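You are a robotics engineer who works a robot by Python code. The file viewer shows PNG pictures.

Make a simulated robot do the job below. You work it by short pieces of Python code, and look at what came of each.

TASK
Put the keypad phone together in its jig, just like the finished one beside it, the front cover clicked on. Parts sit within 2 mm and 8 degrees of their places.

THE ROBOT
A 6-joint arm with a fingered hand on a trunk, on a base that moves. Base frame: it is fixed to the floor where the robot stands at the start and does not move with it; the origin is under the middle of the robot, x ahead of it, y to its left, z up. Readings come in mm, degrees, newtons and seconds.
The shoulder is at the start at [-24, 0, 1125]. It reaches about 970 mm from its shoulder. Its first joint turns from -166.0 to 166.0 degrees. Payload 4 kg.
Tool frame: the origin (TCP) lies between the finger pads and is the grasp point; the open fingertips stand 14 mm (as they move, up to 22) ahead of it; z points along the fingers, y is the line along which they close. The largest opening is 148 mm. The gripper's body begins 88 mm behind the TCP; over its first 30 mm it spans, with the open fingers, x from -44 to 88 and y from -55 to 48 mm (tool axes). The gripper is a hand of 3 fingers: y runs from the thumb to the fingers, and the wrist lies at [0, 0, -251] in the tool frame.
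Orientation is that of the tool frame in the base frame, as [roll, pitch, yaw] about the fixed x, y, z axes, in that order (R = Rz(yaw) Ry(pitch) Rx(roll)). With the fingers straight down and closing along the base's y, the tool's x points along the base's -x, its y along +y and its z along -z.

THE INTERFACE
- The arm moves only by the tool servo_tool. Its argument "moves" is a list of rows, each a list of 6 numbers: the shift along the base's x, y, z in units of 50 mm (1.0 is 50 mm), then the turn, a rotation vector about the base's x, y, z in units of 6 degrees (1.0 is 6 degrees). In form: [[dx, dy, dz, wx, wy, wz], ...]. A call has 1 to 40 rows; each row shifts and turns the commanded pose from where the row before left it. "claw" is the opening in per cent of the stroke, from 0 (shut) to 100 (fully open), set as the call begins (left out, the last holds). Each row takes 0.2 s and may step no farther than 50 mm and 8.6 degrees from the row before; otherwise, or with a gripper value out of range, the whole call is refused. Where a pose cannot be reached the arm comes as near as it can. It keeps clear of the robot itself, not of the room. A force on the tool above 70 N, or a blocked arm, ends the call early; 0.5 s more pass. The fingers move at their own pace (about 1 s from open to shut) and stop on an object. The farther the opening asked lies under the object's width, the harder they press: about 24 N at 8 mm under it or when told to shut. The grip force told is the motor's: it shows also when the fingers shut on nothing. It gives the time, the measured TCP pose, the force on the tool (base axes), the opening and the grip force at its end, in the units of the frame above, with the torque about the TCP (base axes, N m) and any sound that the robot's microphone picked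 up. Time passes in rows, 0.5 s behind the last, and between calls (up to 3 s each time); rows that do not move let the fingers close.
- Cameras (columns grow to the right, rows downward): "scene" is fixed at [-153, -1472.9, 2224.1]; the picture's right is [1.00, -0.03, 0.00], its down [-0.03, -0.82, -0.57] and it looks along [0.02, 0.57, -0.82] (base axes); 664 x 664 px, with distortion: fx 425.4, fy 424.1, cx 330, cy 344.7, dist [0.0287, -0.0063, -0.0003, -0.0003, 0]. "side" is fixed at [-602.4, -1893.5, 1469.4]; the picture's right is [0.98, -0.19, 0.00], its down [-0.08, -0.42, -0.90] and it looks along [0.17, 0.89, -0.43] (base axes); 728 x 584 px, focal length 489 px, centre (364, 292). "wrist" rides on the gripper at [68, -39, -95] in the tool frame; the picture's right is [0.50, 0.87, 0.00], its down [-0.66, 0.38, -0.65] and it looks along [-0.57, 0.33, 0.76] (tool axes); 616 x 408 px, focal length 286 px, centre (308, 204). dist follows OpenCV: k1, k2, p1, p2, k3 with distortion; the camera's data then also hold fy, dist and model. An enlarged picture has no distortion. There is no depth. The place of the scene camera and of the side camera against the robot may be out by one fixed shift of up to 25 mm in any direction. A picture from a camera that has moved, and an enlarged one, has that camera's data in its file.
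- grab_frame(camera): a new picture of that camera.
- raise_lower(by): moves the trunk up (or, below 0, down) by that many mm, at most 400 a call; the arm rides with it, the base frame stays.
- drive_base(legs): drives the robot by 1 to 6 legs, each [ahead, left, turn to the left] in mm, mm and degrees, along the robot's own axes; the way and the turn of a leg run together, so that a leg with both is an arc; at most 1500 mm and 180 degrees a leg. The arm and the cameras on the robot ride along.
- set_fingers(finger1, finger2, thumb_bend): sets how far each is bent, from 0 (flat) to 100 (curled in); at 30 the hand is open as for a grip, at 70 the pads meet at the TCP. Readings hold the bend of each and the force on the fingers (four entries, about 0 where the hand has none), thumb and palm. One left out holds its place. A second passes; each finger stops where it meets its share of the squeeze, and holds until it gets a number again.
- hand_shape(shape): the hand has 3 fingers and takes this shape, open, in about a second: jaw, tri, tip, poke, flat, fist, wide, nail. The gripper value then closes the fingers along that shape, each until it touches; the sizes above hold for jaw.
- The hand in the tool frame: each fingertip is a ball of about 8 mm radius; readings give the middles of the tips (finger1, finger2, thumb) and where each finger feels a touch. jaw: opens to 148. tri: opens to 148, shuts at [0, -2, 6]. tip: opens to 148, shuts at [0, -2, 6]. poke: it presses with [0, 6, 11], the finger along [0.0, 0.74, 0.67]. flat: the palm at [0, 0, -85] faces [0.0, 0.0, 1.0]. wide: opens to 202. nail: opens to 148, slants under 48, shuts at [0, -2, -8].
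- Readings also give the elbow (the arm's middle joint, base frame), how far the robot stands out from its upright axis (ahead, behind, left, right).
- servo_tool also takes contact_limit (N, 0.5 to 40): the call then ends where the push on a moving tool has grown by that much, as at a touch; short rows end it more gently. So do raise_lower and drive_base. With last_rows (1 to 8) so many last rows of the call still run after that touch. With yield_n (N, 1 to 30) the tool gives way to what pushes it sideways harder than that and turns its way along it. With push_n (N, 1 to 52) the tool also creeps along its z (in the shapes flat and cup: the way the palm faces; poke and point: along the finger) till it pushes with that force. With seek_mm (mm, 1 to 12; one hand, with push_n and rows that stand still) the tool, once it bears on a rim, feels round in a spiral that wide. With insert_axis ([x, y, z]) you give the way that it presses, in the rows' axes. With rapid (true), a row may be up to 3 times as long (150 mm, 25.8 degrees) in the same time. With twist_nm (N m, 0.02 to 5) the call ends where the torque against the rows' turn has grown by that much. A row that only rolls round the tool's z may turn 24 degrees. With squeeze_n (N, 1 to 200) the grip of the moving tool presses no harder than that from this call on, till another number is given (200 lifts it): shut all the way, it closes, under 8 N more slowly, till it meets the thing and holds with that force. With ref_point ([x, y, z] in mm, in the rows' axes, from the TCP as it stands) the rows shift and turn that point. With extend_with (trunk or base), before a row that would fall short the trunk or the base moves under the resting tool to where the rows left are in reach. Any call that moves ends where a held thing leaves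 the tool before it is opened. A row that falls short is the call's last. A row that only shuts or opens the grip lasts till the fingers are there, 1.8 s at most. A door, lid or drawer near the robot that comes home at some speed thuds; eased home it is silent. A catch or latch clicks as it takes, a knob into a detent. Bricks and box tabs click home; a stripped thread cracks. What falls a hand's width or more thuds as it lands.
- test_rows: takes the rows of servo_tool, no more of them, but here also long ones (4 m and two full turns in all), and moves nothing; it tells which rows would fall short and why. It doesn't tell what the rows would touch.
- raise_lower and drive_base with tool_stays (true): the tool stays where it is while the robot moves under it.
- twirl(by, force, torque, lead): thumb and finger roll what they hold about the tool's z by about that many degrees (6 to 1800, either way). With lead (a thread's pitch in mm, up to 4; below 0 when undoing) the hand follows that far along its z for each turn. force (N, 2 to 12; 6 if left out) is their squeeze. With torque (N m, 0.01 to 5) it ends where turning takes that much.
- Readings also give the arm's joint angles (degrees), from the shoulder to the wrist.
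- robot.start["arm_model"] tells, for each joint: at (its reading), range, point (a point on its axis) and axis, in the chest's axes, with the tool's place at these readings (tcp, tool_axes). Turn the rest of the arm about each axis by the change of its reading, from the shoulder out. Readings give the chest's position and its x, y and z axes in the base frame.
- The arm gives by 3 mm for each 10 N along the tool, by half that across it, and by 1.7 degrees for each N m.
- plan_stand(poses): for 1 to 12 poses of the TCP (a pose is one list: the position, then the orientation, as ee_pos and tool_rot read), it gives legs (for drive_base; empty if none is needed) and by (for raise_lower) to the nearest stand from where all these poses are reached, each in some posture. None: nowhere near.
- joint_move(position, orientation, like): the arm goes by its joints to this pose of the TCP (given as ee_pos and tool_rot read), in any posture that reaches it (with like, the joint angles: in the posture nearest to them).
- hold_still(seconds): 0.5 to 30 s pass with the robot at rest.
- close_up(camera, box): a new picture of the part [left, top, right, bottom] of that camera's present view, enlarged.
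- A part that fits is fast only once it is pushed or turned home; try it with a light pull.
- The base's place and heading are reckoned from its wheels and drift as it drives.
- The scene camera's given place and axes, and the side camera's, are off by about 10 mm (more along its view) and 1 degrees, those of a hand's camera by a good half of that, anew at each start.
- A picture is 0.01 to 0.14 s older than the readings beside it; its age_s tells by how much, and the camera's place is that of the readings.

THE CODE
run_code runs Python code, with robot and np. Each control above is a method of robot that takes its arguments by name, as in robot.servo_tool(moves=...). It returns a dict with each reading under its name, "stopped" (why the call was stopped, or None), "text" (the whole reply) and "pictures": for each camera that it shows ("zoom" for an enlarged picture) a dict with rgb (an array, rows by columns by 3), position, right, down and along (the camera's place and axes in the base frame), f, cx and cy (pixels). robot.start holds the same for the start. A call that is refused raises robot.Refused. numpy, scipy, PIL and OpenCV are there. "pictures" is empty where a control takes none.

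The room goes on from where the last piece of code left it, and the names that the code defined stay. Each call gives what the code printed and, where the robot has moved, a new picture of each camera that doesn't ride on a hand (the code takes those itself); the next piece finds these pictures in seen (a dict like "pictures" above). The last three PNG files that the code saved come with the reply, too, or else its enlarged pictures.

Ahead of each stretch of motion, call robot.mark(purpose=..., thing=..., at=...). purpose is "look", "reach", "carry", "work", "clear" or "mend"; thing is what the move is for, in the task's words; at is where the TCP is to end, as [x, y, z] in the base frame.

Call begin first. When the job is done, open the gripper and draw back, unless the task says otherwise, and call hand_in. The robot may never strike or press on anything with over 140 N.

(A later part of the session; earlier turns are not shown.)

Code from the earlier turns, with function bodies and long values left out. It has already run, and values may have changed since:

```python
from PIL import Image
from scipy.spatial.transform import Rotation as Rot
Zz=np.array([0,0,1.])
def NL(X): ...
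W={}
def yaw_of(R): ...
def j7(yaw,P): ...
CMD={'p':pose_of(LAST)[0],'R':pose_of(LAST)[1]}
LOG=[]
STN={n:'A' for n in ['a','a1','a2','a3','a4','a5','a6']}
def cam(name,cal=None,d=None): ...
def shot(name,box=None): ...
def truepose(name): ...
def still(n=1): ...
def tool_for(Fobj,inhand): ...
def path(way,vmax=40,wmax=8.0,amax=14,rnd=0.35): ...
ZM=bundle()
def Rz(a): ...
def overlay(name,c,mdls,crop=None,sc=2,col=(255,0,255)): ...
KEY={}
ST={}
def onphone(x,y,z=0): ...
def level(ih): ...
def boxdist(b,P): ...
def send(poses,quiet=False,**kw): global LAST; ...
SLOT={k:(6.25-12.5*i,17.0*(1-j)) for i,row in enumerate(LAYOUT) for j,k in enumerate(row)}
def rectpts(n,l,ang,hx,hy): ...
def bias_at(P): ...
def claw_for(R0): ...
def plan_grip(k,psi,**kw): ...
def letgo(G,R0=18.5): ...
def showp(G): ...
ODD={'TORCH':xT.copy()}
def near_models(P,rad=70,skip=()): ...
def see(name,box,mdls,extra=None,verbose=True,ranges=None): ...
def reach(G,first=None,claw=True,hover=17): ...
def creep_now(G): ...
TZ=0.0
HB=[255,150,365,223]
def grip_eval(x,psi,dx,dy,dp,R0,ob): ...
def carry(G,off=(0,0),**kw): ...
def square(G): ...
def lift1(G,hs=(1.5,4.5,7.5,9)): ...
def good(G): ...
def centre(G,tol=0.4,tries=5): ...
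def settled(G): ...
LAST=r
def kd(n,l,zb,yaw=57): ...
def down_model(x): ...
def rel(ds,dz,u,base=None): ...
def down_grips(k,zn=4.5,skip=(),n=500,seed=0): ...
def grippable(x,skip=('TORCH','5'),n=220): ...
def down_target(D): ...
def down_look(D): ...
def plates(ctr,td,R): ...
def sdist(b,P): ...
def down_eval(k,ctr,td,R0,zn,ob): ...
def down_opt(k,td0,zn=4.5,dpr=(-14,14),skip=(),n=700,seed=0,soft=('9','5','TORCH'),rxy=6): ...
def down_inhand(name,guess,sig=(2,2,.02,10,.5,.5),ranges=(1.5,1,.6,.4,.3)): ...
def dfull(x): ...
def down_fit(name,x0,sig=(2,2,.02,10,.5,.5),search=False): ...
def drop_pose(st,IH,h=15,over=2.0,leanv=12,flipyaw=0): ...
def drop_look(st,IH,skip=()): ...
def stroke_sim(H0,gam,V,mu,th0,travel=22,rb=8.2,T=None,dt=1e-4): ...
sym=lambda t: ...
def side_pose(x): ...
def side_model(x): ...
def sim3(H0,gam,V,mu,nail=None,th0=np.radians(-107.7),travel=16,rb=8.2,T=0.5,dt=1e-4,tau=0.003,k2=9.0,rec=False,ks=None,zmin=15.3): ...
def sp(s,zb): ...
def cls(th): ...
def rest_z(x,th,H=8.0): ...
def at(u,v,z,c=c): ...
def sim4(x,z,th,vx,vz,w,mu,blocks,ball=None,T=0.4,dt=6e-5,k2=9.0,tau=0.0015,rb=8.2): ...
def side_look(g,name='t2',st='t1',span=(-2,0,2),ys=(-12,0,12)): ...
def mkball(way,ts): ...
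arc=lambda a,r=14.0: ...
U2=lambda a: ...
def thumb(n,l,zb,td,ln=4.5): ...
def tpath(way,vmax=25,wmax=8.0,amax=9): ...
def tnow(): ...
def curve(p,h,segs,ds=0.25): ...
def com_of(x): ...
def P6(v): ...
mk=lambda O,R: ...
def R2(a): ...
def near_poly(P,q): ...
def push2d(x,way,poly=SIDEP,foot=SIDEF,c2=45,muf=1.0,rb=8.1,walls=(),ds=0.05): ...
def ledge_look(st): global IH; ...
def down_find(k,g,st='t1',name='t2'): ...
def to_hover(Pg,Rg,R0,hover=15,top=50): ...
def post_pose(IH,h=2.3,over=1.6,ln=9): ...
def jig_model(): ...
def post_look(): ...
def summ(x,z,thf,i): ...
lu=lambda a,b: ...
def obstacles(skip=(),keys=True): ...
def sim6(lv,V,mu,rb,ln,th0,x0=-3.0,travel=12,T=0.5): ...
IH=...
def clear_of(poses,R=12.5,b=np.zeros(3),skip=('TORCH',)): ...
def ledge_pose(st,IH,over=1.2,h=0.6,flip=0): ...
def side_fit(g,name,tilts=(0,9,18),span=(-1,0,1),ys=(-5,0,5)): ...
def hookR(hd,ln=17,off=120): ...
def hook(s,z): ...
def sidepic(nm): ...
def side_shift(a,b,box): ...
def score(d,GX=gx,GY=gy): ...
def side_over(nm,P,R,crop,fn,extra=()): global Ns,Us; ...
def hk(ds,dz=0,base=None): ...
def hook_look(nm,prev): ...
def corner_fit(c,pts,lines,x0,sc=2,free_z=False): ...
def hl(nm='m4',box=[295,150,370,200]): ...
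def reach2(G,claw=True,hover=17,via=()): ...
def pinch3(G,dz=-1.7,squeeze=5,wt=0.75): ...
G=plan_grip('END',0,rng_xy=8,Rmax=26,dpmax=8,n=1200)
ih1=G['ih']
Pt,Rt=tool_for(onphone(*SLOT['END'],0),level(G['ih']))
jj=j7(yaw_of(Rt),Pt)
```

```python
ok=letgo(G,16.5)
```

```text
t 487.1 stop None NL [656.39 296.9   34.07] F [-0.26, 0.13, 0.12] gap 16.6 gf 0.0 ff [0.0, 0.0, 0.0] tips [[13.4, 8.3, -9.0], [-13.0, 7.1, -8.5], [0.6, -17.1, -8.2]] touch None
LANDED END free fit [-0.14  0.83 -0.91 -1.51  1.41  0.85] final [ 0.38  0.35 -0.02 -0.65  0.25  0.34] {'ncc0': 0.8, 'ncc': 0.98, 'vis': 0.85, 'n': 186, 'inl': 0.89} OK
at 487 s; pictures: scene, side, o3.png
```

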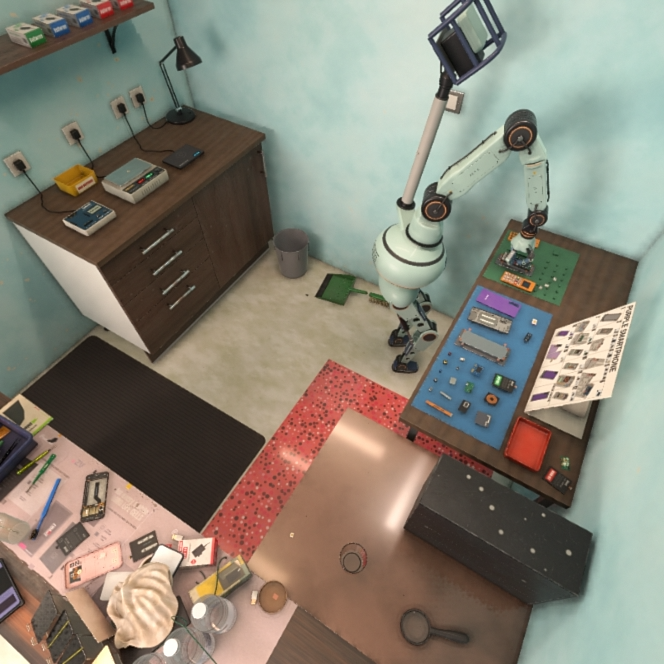

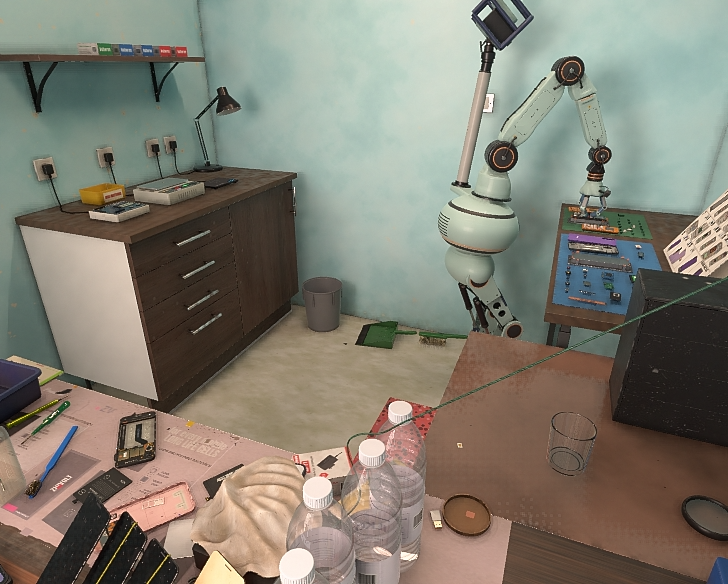

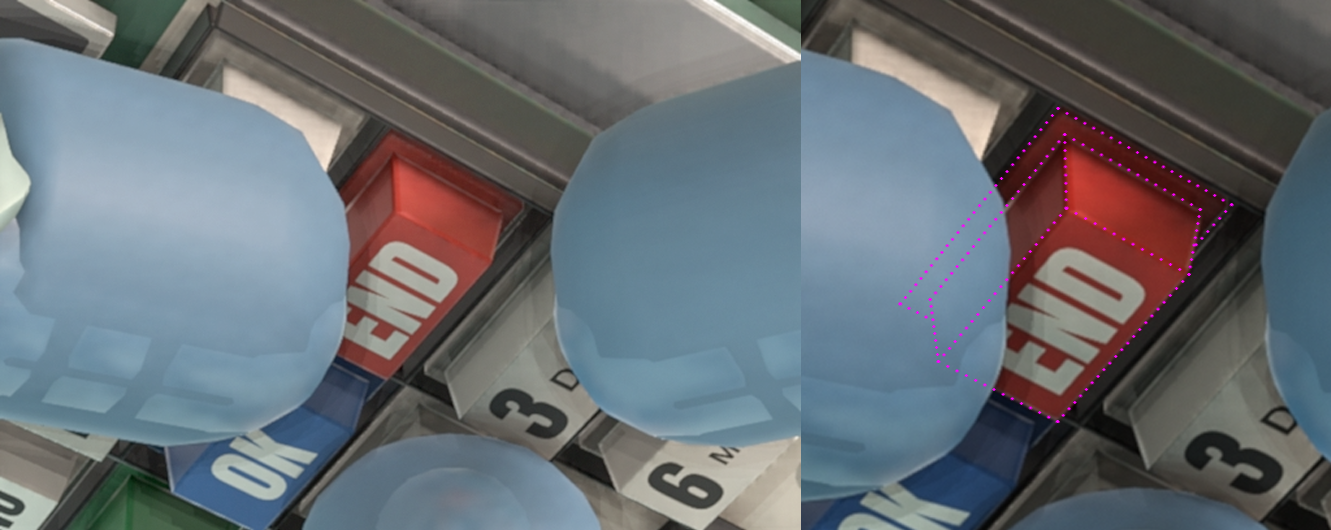

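```python
Ga=plan_grip('8',180,rng_xy=8,Rmax=26,dpmax=8,n=1200);Gb=plan_grip('8',0,rng_xy=8,Rmax=26,dpmax=8,n=1200);Gc=plan_grip('8',180,rng_xy=8,Rmax=26,dpmax=3,n=1200)
```

```text
grip 8 180 [-7.7 -4.9 -2.9 24. ] own/pre/fin [3.1 1.2 1.9] st(2, 3) J7 11
grip 8 0 [ 2.8  1.1 -8.  17.8] own/pre/fin [ 2.7 -4.1 -3.8] st(1, 2) J7 -164
grip 8 180 [-7.6 -4.8 -3.  23. ] own/pre/fin [2.3 1.2 1.8] st(2, 3) J7 11
at 487 s; pictures: none, as the robot has not moved
```

```python
G=Ga;G['zk']=0.0;reach(G,claw=True)
print(np.round(grip_eval(KEY['8'],180,*G['p'],obstacles(skip=('8',)))[:3],2))
```

```text
t 492.9 stop None NL [836.95 314.11  16.17] F [-0.9, -0.6, -0.7] gap 31.4 gf 0.1 ff [0.0, 0.1, 0.0] tips [[21.3, 11.8, -8.2], [-20.2, 11.8, -9.5], [0.3, -24.6, -8.0]] touch None
loc m1 n 330 inl 0.4 d [ 0.05  0.75  0.7   0.14 -0.27 -0.16] | true-cmd [ 0.93 -1.32 -0.21]
key 8 moved [-0.04  0.11  0.    0.12  0.   -0.  ] 0.99 258
[ 3.13  1.11 -5.  ]
at 493 s; pictures: scene, side, o1.png
```

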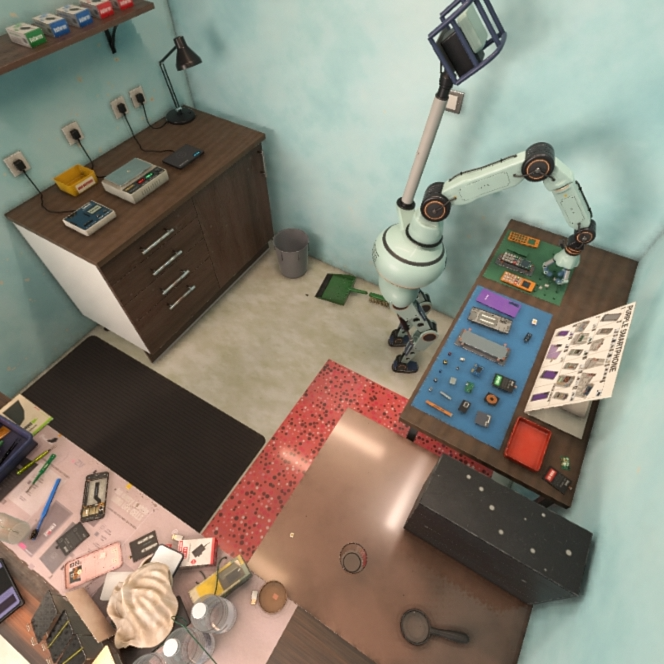

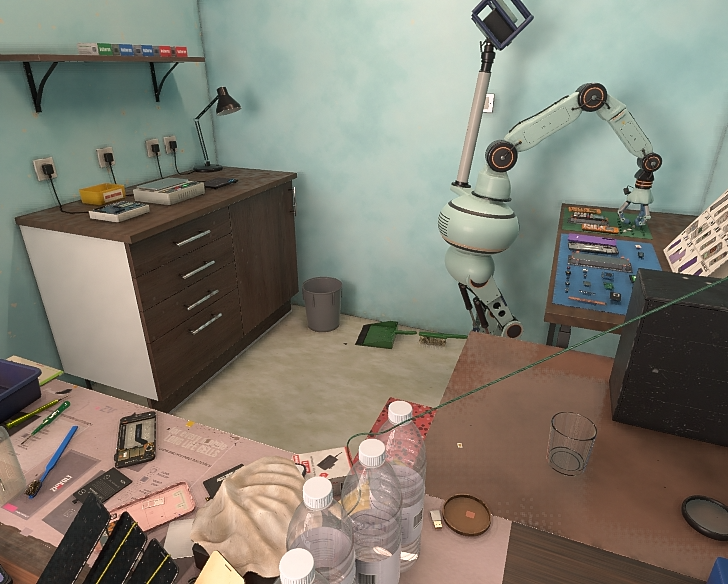

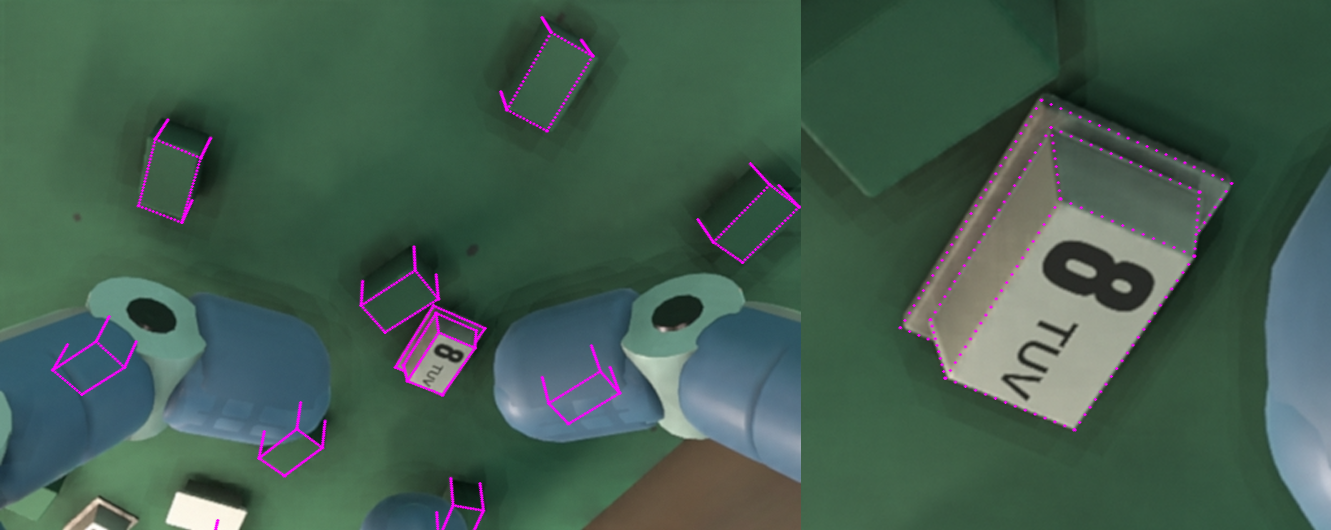

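```python
ob=obstacles(skip=('8',));x=KEY['8'];print(ST[(1,2)] if (1,2) in ST else list(ST)[:3])
def keyclr(x,dx,dy,dp,ob):
    m=9
    for t_ in (0.33,0.66,1):
        kc=x[:2]+Rz(x[3])[:2,:2]@[dx*t_,dy*t_];K1=rectpts(*kc,x[3]+dp*t_,5.27,7.52)+[0,0,x[2]-ZM]
        for n,b_ in ob.items():
            if n[:2]=='st' and np.hypot(*(b_[0]-kc))<30: m=min(m,boxdist(b_,K1).min())
    return m
res=[]
for dx in np.arange(-8,-2,0.7):
  for dy in np.arange(-9,-3,0.7):
    for dp in (-7,-5,-3,-1,1):
        own,pre,fin,who,*_=grip_eval(x,180,dx,dy,dp,24.2,ob);kc=keyclr(x,dx,dy,dp,ob)
        res.append((min(pre+.3,fin,kc+.3,own-1,1.6)-0.06*abs(dp)-0.03*np.hypot(dx,dy),dx,dy,dp,own,pre,fin,kc,who))
res.sort(key=lambda t:-t[0])
for r_ in res[:8]: print(np.round(r_[:-1],2),r_[-1])
```

```text
[826.51 328.43 -22.57]
[ 1.11 -7.3  -6.2  -3.    2.58  1.34  2.87  1.31] st(2, 3)
[ 1.04 -5.9  -6.2  -5.    3.26  1.44  2.09  2.28] st(2, 3)
[ 1.04 -6.6  -5.5  -5.    3.33  1.84  1.76  1.34] st(1, 2)
[ 1.03 -6.6  -6.2  -5.    2.78  2.03  2.38  1.7 ] st(1, 2)
[ 1.03 -5.9  -6.9  -5.    2.62  1.69  2.73  2.69] st(2, 3)
[ 0.93 -4.5  -6.9  -7.    3.44  1.88  1.97  4.02] st(1, 2)
[ 0.93 -3.8  -6.9  -7.    3.83  1.29  1.83  4.42] st(2, 3)
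[ 0.93 -3.8  -7.6  -7.    3.31  1.43  2.31  4.53] st(2, 3)
at 493 s; pictures: none, as the robot has not moved
```

```python
G['p']=np.array([-6.8,-6.1,-3.7,24.2]);print(np.round(grip_eval(KEY['8'],180,*G['p'],ob)[:3],2),keyclr(x,*G['p'][:3],ob))
info=pinch3(G,dz=-1.5)
if info: print(G['ih'][0],square(G),good(G))
```

```text
[2.78 1.33 2.6 ] 1.4415444937559514
t 494.4 stop None NL [835.43 314.43  -1.43] F [-1.3, 0.0, 6.1] gap 32.5 gf 0.0 ff [1.6, 1.8, 2.3] tips [[20.5, 11.9, -9.2], [-20.2, 11.8, -9.5], [0.3, -24.6, -8.0]] touch [[16.7, 9.9, -0.7], [-17.1, 8.6, -0.6], [-0.5, -22.5, -0.4]]
t 495.5 stop None NL [835.73 314.51  -0.93] F [-0.32, 0.49, 5.13] gap 10.6 gf 3.5 ff [4.4, 4.8, 2.4] tips [[11.3, 6.0, -8.3], [-11.2, 6.4, -8.6], [0.4, -14.2, -8.3]] touch [[9.0, 4.7, -0.7], [-9.0, 3.9, -0.9], [0.3, -8.9, -2.0]]
in hand 8 [-0.3  -3.16 -0.02] rot [ 4.02  0.39 -2.17] {'ncc0': 0.76, 'ncc': 0.97, 'vis': 0.81, 'n': 110, 'inl': 0.81}
grip good: False turn -2.2
[-0.3  -3.16 -0.02] -2.1748034616922802 False
at 495 s; pictures: scene, side, o2.png
```

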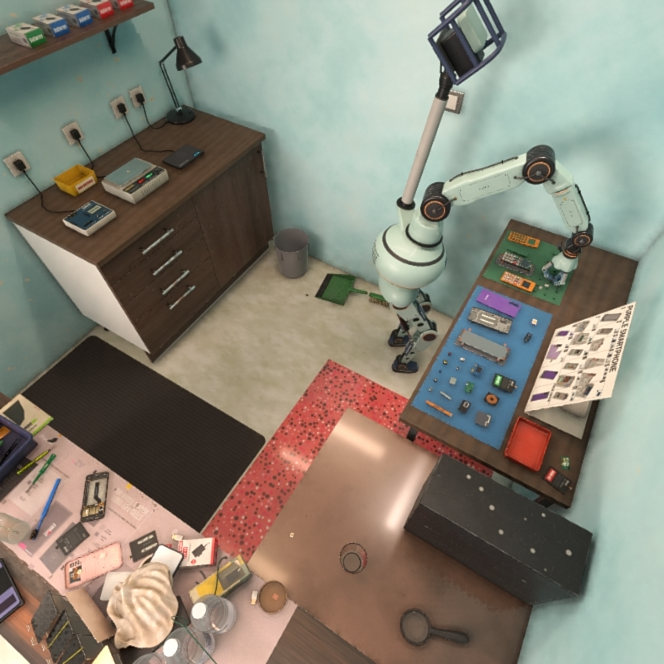

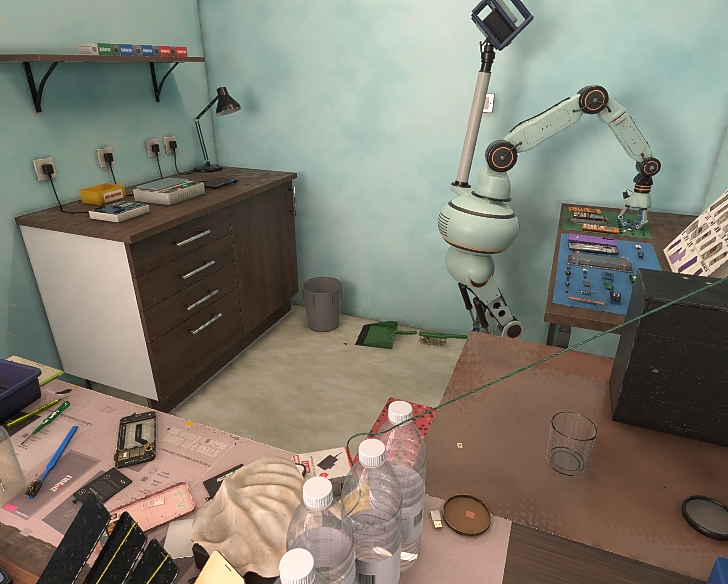

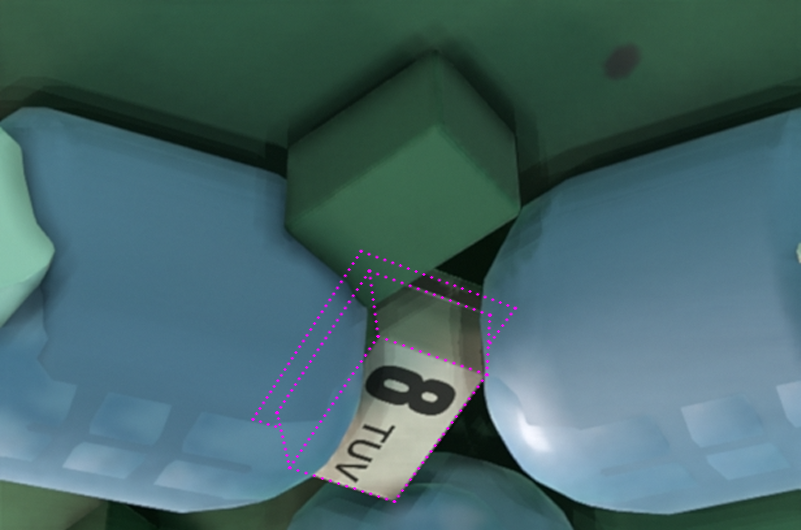

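```python
ok=lift1(G,hs=(0,0,1.0,2.2,3.8,5.5,6.8));print(ok,settled(G) if not LAST['stopped'] else None,square(G))
```

```text
t 497.1 stop None NL [836.65 314.39   5.17] F [-0.2, 0.1, -0.2] gap 12.2 gf 4.8 ff [3.6, 3.6, 4.4] tips [[11.2, 5.8, -9.0], [-11.0, 6.9, -8.5], [-0.1, -14.4, -8.7]] touch [[7.9, 1.1, -2.0], [-7.0, 1.9, -1.9], [-0.2, -9.6, -3.4]]
in hand 8 [-0.77 -3.18 -0.02] rot [-1.78 -0.4  -0.14] {'ncc0': 0.78, 'ncc': 0.97, 'vis': 0.76, 'n': 113, 'inl': 0.85}
   apparent shift [-0.47 -0.03  0.  ]
True True -2.305363685609016
at 497 s; pictures: scene, side, o3.png
```

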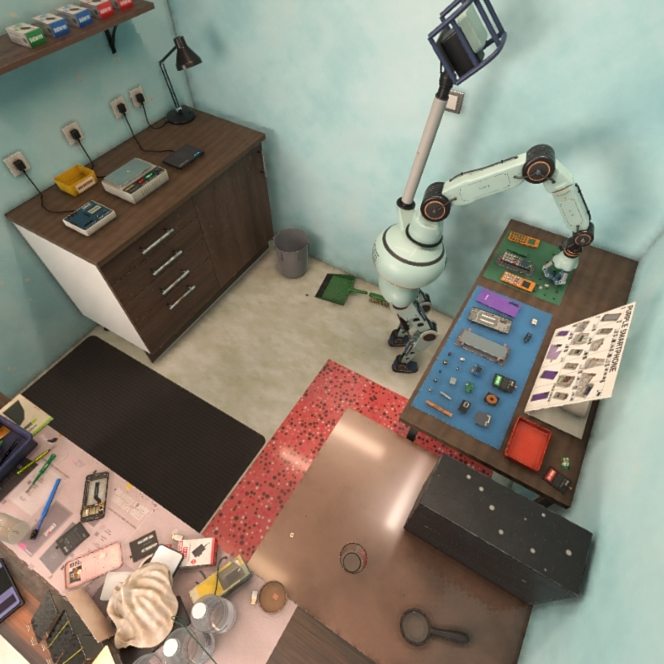

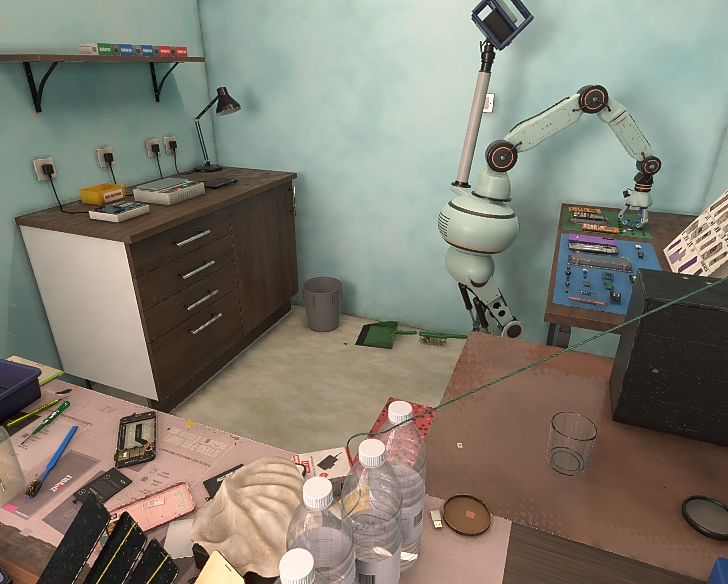

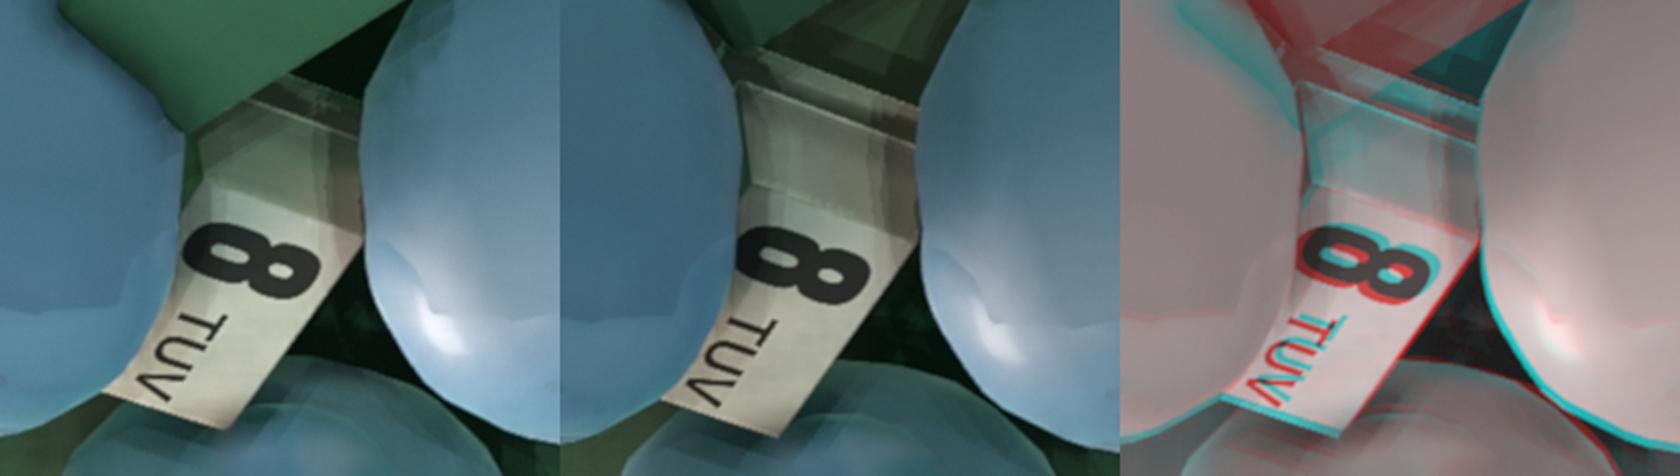

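```python
res=carry(G)
if res is not None: print(centre(G,tol=0.35));showp(G)
```

```text
rows 20 release z 7.0
t 501.4 stop None NL [626.97 315.58  35.27] F [0.5, 0.2, -0.6] gap 12.1 gf 5.5 ff [3.4, 3.1, 5.3] tips [[11.2, 5.8, -9.0], [-11.0, 6.9, -8.5], [-0.1, -14.4, -8.7]] touch [[7.8, 0.7, -2.3], [-6.7, 1.9, -2.8], [-0.2, -8.7, -1.7]]
loc p1 n 287 inl 0.68 d [-0.78  1.28 -1.03 -0.1  -0.06  0.11] | true-cmd [-0.48 -1.26 -1.08]
  key vs pocket [ 0.47 -0.7   6.99  0.39  1.63  0.76] | in hand [-0.69 -3.25  0.  ] ncc 0.96 loc 287 0.68 | ff [3.4, 3.1, 5.3] Fz -0.6 tz 7.0
  key vs pocket [-0.1   0.54  5.94 -0.11  1.33  0.22] | in hand [-0.67 -3.27  0.  ] ncc 0.96 loc 292 0.69 | ff [3.4, 3.1, 5.4] Fz 0.3 tz 5.9
  key vs pocket [ 0.28 -0.3   7.11 -0.02  1.39  0.22] | in hand [-0.69 -3.25  0.  ] ncc 0.96 loc 285 0.69 | ff [3.5, 3.0, 5.5] Fz -0.2 tz 7.1
True
at 502 s; pictures: scene, side, o2.png
```

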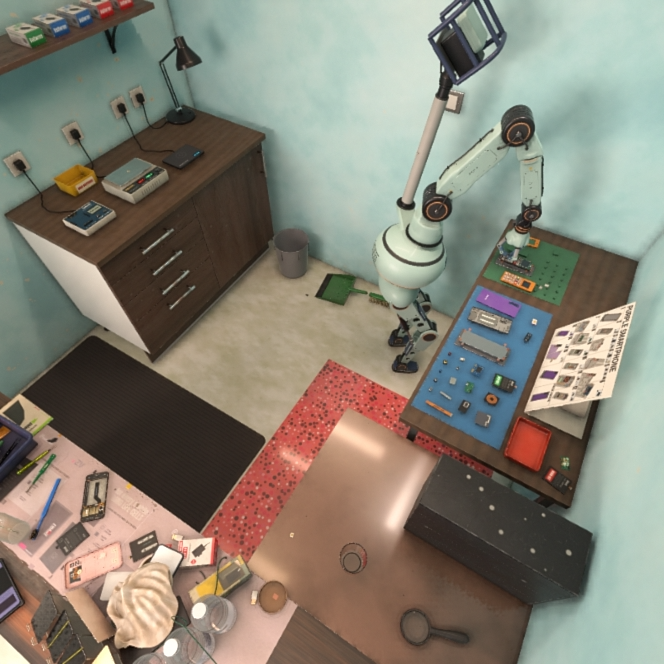

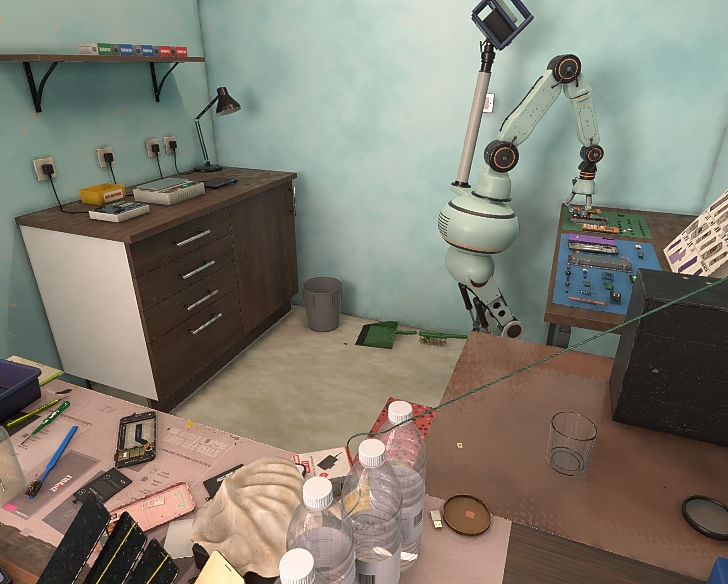

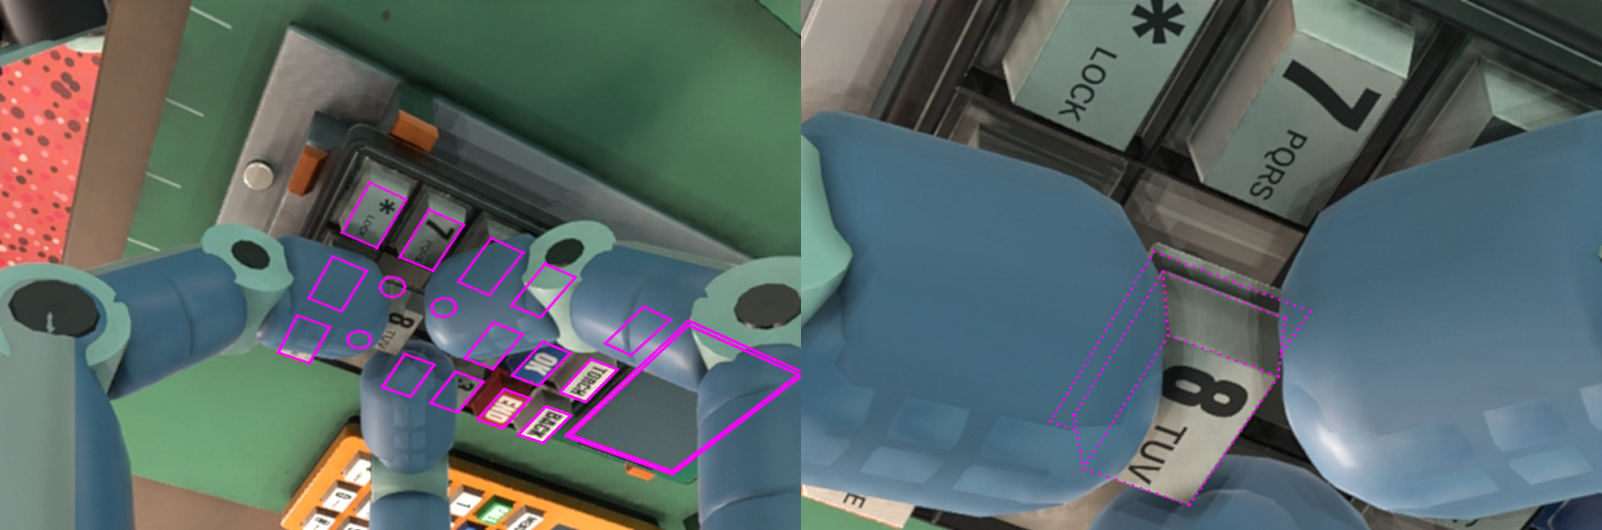

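```python
ok=letgo(G,16.5)
```

```text
t 503.3 stop None NL [627.04 314.92  34.77] F [-0.09, 0.04, 0.1] gap 16.0 gf 0.1 ff [0.0, 0.0, 0.0] tips [[14.2, 7.8, -8.1], [-13.2, 7.7, -8.6], [-0.5, -16.3, -7.6]] touch None
LANDED 8 free fit [-0.54  0.55  0.53  1.29 -0.12  2.25] final [-0.34  0.08  0.    0.48 -0.1   1.95] {'ncc0': 0.77, 'ncc': 0.98, 'vis': 0.83, 'n': 188, 'inl': 0.85} OK
at 503 s; pictures: scene, side, o3.png
```

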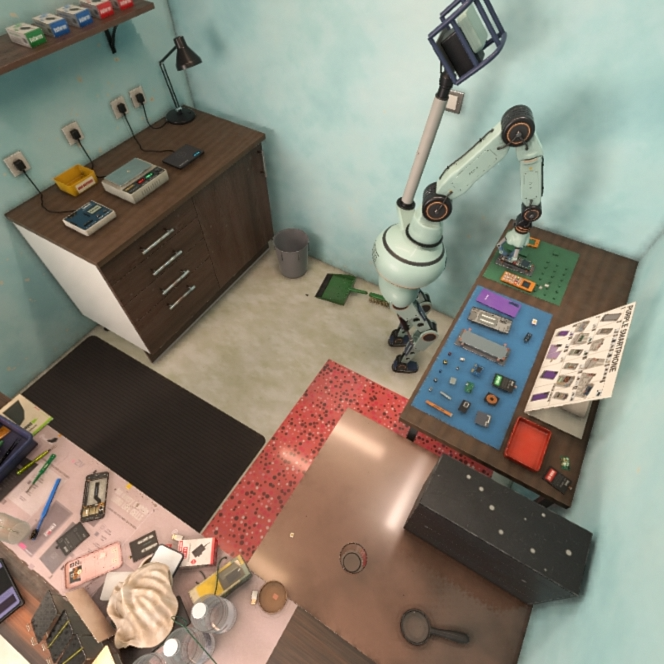

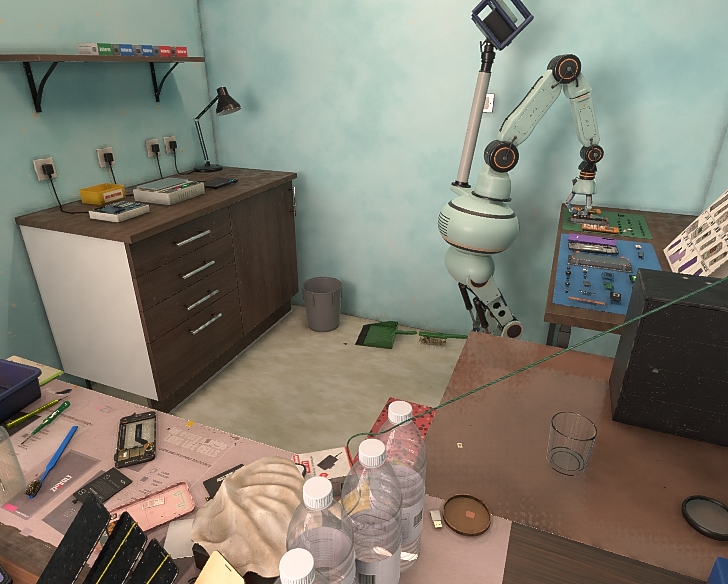

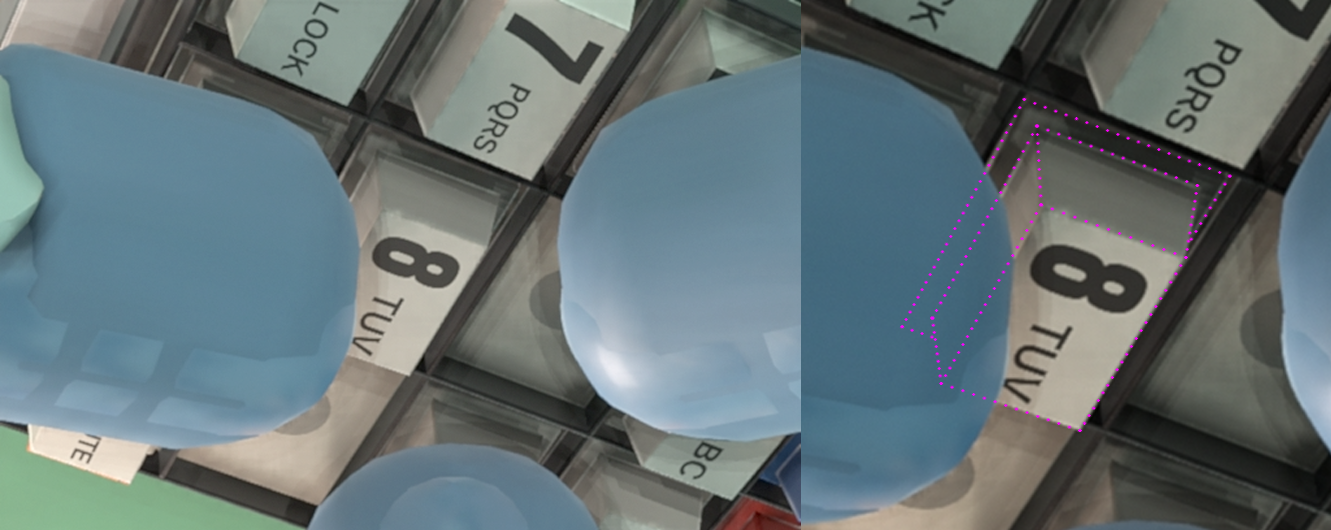

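```python
for i in range(262,283): 
    l=LOG[i];print(i,round(l[2]['t'],1),(NL(l[0][0])-[0,0,ZM]).round(1),round(yaw_of(l[0][1])),l[1],l[2]['finger_gap'],[l[2]['finger forces'][j] for j in(0,1,4)])
print(IH, ST[(0,0)])
```

```text
262 415.9 [855.3 333.6  29.2] 60 {} 146.4 [0.1, 0.0, 0.0]
263 418.6 [771.  347.6  18.9] 119 {'claw': 13.513513513513514} 23.2 [0.0, 0.0, 0.1]
264 419.8 [769.9 348.3   3.9] 119 {} 19.7 [0.0, 0.1, 0.0]
265 421.2 [769.9 348.3   3.9] 119 {'claw': 0, 'squeeze_n': 3} 9.6 [5.1, 5.5, 1.5]
266 422.3 [769.9 348.3  15.9] 119 {} 9.6 [5.2, 5.6, 1.5]
267 425.7 [722.  351.5  31.3] 33 {} 10.0 [5.3, 5.0, 1.8]
268 426.3 [720.8 350.5  28.6] 33 {} 10.0 [5.3, 5.0, 1.8]
269 427.4 [720.8 350.5  28.6] 33 {'claw': 16.216216216216218} 23.1 [0.1, 0.1, 0.0]
270 429.6 [720.7 369.3  16.2] 77 {} 23.3 [0.0, 0.0, 0.0]
271 430.7 [720.6 370.7   3.4] 78 {} 23.3 [0.1, 0.0, 0.0]
272 432.3 [720.6 370.7   3.4] 78 {'claw': 0, 'squeeze_n': 3} 8.2 [3.4, 3.8, 4.8]
273 437.1 [782.6 412.2  13.1] -47 {} 7.7 [3.3, 4.2, 4.3]
274 437.6 [783.1 412.   11.6] -50 {} 7.9 [3.6, 4.3, 4.9]
275 439.0 [783.1 412.   11.6] -50 {'claw': 17.56756756756757} 25.4 [0.0, 0.0, 0.0]
276 440.6 [773.2 416.9   5.8] -23 {} 25.4 [0.0, 0.0, 0.1]
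277 442.0 [772.9 416.2   1.6] -23 {'contact_limit': 1.5} 25.5 [0.0, 0.2, 0.2]
278 443.0 [763.1 420.1   4.1] -23 {} 25.6 [0.9, 0.0, 0.0]
279 443.9 [760.3 421.1   4.1] -23 {} 25.6 [0.6, 0.0, 0.0]
280 446.3 [753.6 423.7  17.1] -23 {} 26.2 [0.1, 0.1, 0.1]
281 448.8 [760.3 421.1   4. ] -23 {} 26.2 [1.2, 0.0, 0.0]
282 450.2 [756.1 422.8   4. ] -23 {} 26.2 [1.7, 0.0, 0.0]
(array([ 1.2 ,  1.04, -1.96]), array([[ 0.98, -0.16, -0.09],
       [ 0.16,  0.99, -0.02],
       [ 0.09,  0.  ,  1.  ]])) [786.74 408.58 -23.8 ]
at 503 s; pictures: none, as the robot has not moved
```

```python
Ds={}
for td0 in (37,97,157,217,277,337):
    Ds[td0]=down_opt('5',td0+0.09,dpr=(-5,5),n=500)
print({k:v.round(1) if hasattr(v,'round') else v for k,v in ST.items()})
```

```text
5 td 33.6 [-6.  -0.9 -3.5 22.7] own 4.3 {'st(0, 3)': 1.93, 'st(1, 4)': 1.5} ctr [813.2 262. ] J7 153
5 td 102.1 [-1.   5.5  5.  17.4] own 1.7 {'st(1, 3)': 1.02, 'st(1, 4)': 1.09, '9': 0.32} ctr [818.8 263.8] J7 85
5 td 153.6 [-6.  -0.9 -3.5 22.7] own 4.3 {'st(0, 3)': 1.93, 'st(1, 4)': 1.5} ctr [813.2 262. ] J7 33
5 td 222.1 [-1.   5.5  5.  17.4] own 1.7 {'st(1, 3)': 1.02, 'st(1, 4)': 1.09, '9': 0.32} ctr [818.8 263.8] J7 -35
5 td 273.6 [-6.  -0.9 -3.5 22.7] own 4.3 {'st(0, 3)': 1.93, 'st(1, 4)': 1.5} ctr [813.2 262. ] J7 -87
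5 td 342.1 [-1.   5.5  5.  17.4] own 1.7 {'st(1, 3)': 1.02, 'st(1, 4)': 1.09, '9': 0.32} ctr [818.8 263.8] J7 -155
{(0, 0): array([786.7, 408.6, -23.8]), (0, 1): array([786.6, 368.6, -21.5]), (0, 2): array([786.6, 328.5,   6.5]), (0, 3): array([786.3, 288.6, -25.6]), (0, 4): array([785.7, 248.8,  -7.9]), (0, 5): array([785.9, 208.6, -22.4]), (1, 0): array([826.4, 408.4,   4.5]), (1, 1): array([826.1, 368.4,   4.9]), (1, 2): array([826.5, 328.4, -22.6]), (1, 3): array([825.9, 288.5, -15.8]), (1, 4): array([825.7, 248.4,  -9.8]), (1, 5): array([825.9, 208.4,  15.5]), (2, 0): array([866.4, 408.6,  -1. ]), (2, 1): array([866.5, 368.4,  -1.1]), (2, 2): array([866. , 328.3, -17.5]), (2, 3): array([866. , 288.2,  17.1]), (2, 4): array([865.8, 248.2,  18.1]), (2, 5): array([865.6, 208.6,  -9. ])}
at 503 s; pictures: none, as the robot has not moved
```

```python
D=down_opt('5',37.09,dpr=(-3,3),n=700,rxy=4.5)
D2=down_opt('5',37.09,dpr=(-3,3),n=700,rxy=5.3)
```

```text
5 td 34.1 [-4.5 -2.5 -3.  21. ] own 2.9 {'st(1, 4)': 0.23} ctr [814.7 260.4] J7 153
5 td 34.1 [-5.3 -2.8 -3.  21. ] own 2.1 {'st(1, 4)': 0.96} ctr [813.9 260.1] J7 153
at 503 s; pictures: none, as the robot has not moved
```

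```python
D=Ds[37];Pg,Rg=down_target(D);robot.mark(purpose='mend',thing='key 5, which lies face down',at=Pg.tolist())
p0=CMD['p'].copy();b_=bias_at(Pg);H=ZM+47-bias_at(p0)[2]
send(path([(np.r_[p0[:2],H],CMD['R']),(np.r_[(Pg-b_)[:2],H-2],Rg),(Pg-b_+Zz*14,Rg)],vmax=42,amax=15),claw=claw_for(D['R0']))
x5=down_look(D)
```

```text
t 508.1 stop None NL [814.36 262.96  16.57] F [-0.1, -0.2, -1.8] gap 28.6 gf 0.1 ff [0.0, 0.0, 0.0] tips [[18.7, 10.8, -8.7], [-19.9, 11.1, -7.5], [0.2, -22.8, -8.0]] touch None
loc m1 n 173 inl 0.33 d [ 0.88  0.97 -0.25 -0.18  0.   -0.08] | true-cmd [ 2.16 -0.32 -1.13]
5 moved [-0.13  0.07 -0.02  0.27 -0.    0.  ] 0.93 255
at 508 s; pictures: scene, side, o1.png
```

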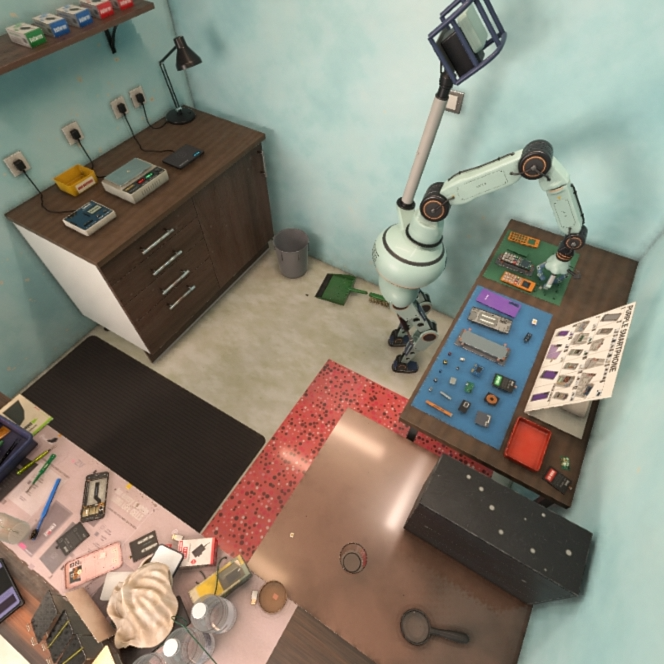

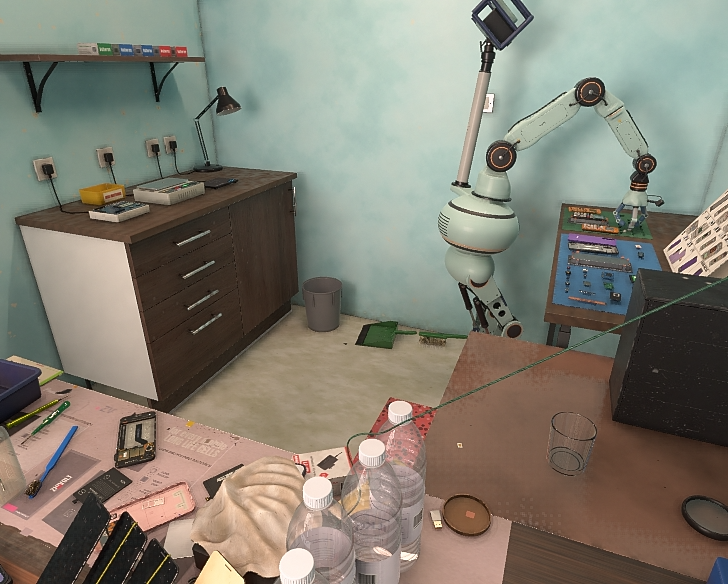

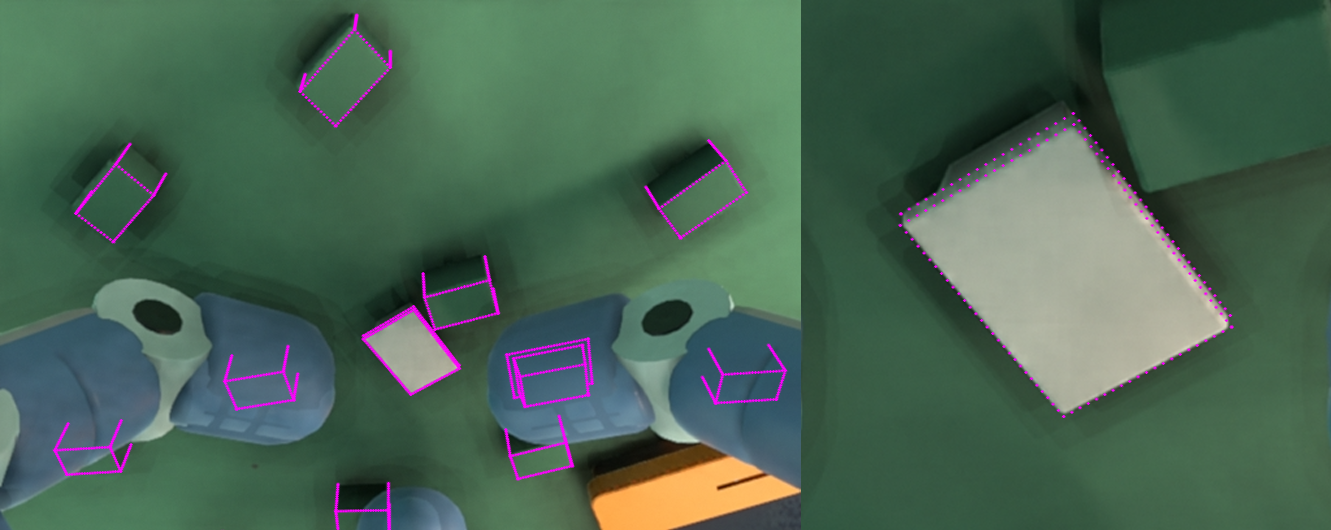

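```python
ODD['5']=x5;Pg,Rg=down_target(D);Pt,Rt=truepose('m1');b_=0.7*(Pt-CMD['p'])+0.3*bias_at(Pg);Pc=Pg-b_;print(b_,bias_at(Pg),TZ)
r=send([(Pc+Zz*h,Rg) for h in (9,4.5,1.6,0.3,0)])
see('m1',[160,45,460,244],near_models(Pg,rad=85));P,R=truepose('m1');print('TCP',NL(P)-[0,0,ZM],'want',D['ctr'],D['zn'])
shot('m4',HB);STN['m4']='m1';Image.fromarray(np.hstack([overlay('m1',cam('m1'),near_models(Pg,rad=85),sc=1.3),overlay('m4',cam('m4'),[down_model(x5)],sc=1.3)])).save('o1.png')
```

```text
[ 1.7  -0.35 -0.89] [ 0.63 -0.4  -0.33] 0.0
t 509.3 stop None NL [812.   262.01   4.17] F [0.2, -0.5, 0.3] gap 28.6 gf 0.1 ff [0.0, 0.0, 0.1] tips [[18.7, 10.8, -8.7], [-19.9, 11.1, -7.5], [0.2, -22.8, -8.0]] touch None
loc m1 n 193 inl 0.37 d [ 0.35  1.03  1.17 -0.23  0.08 -0.08] | true-cmd [ 2.24  0.08 -0.53]
TCP [813.42 262.68   4.86] want [813.2  262.03] 4.5
at 509 s; pictures: scene, side, o1.png
```

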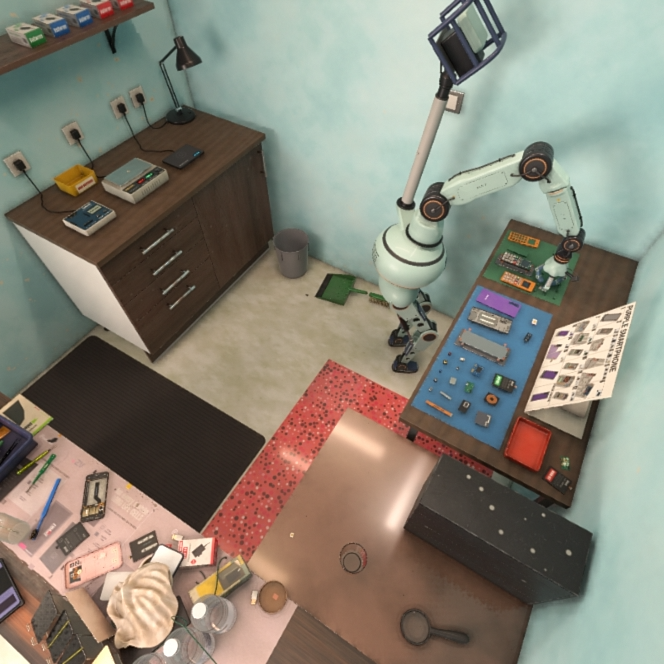

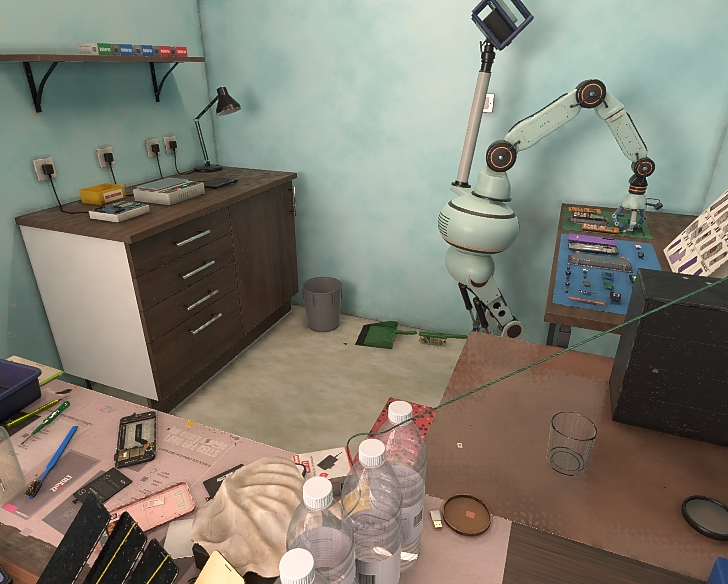

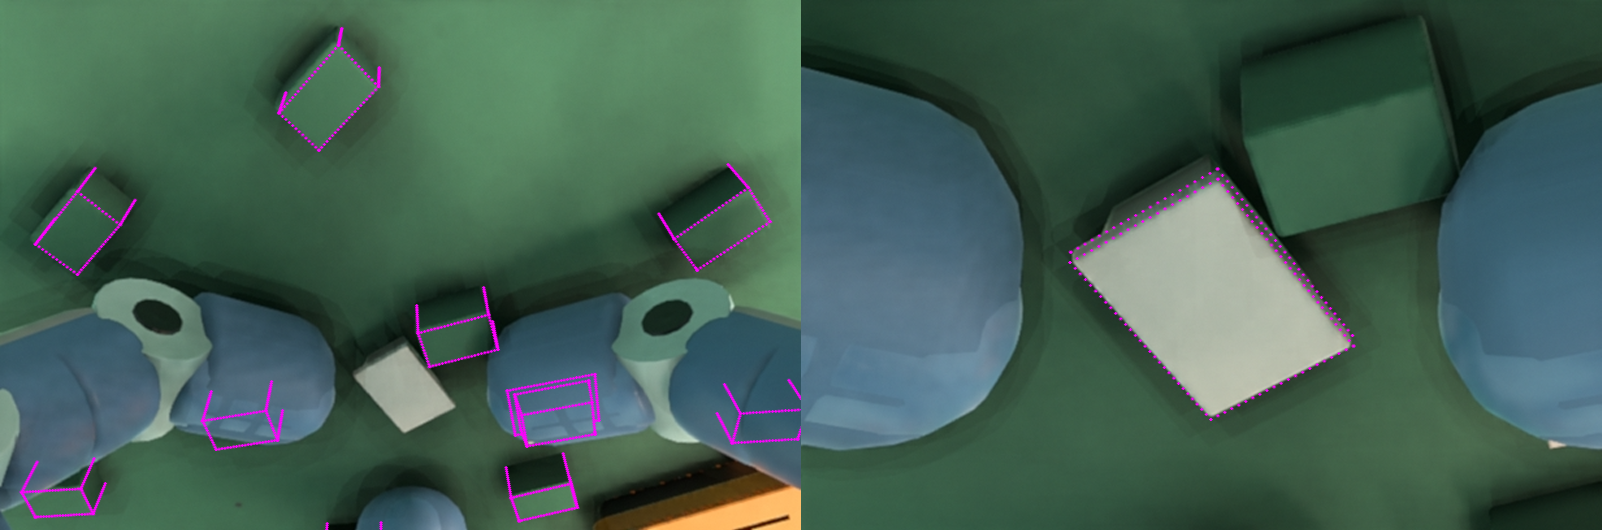

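```python
r=send(still(3),claw=0,squeeze_n=3)
shot('m4',HB);STN['m4']='m1';P,R=truepose('m4')
c0=NL(P)[:2]+2.3*U2(277-3.5)*(-1)*(-1)
IH,xk=down_fit('m4',[*(NL(P)[:2]+2.3*U2(273.6)),ZM+6.21,95,0,180],search=True)
print(IH[1].round(2))
```

```text
t 511.0 stop None NL [811.92 262.32   4.57] F [0.77, 0.63, 0.76] gap 7.3 gf 2.8 ff [5.0, 3.3, 6.2] tips [[11.0, 6.6, -8.3], [-8.8, 5.3, -8.0], [0.3, -13.8, -7.4]] touch [[7.0, 4.0, -2.4], [-3.8, 2.2, -1.1], [3.6, -8.4, 0.3]]
in hand [ 3.6  -0.16 -1.33] key [815.5 259.8 857.5  95.1  -0.  180.8] 0.7 114
[[ 0.88 -0.47  0.01]
 [ 0.47  0.88  0.01]
 [-0.01 -0.    1.  ]]
at 511 s; pictures: scene, side, o2.png
```

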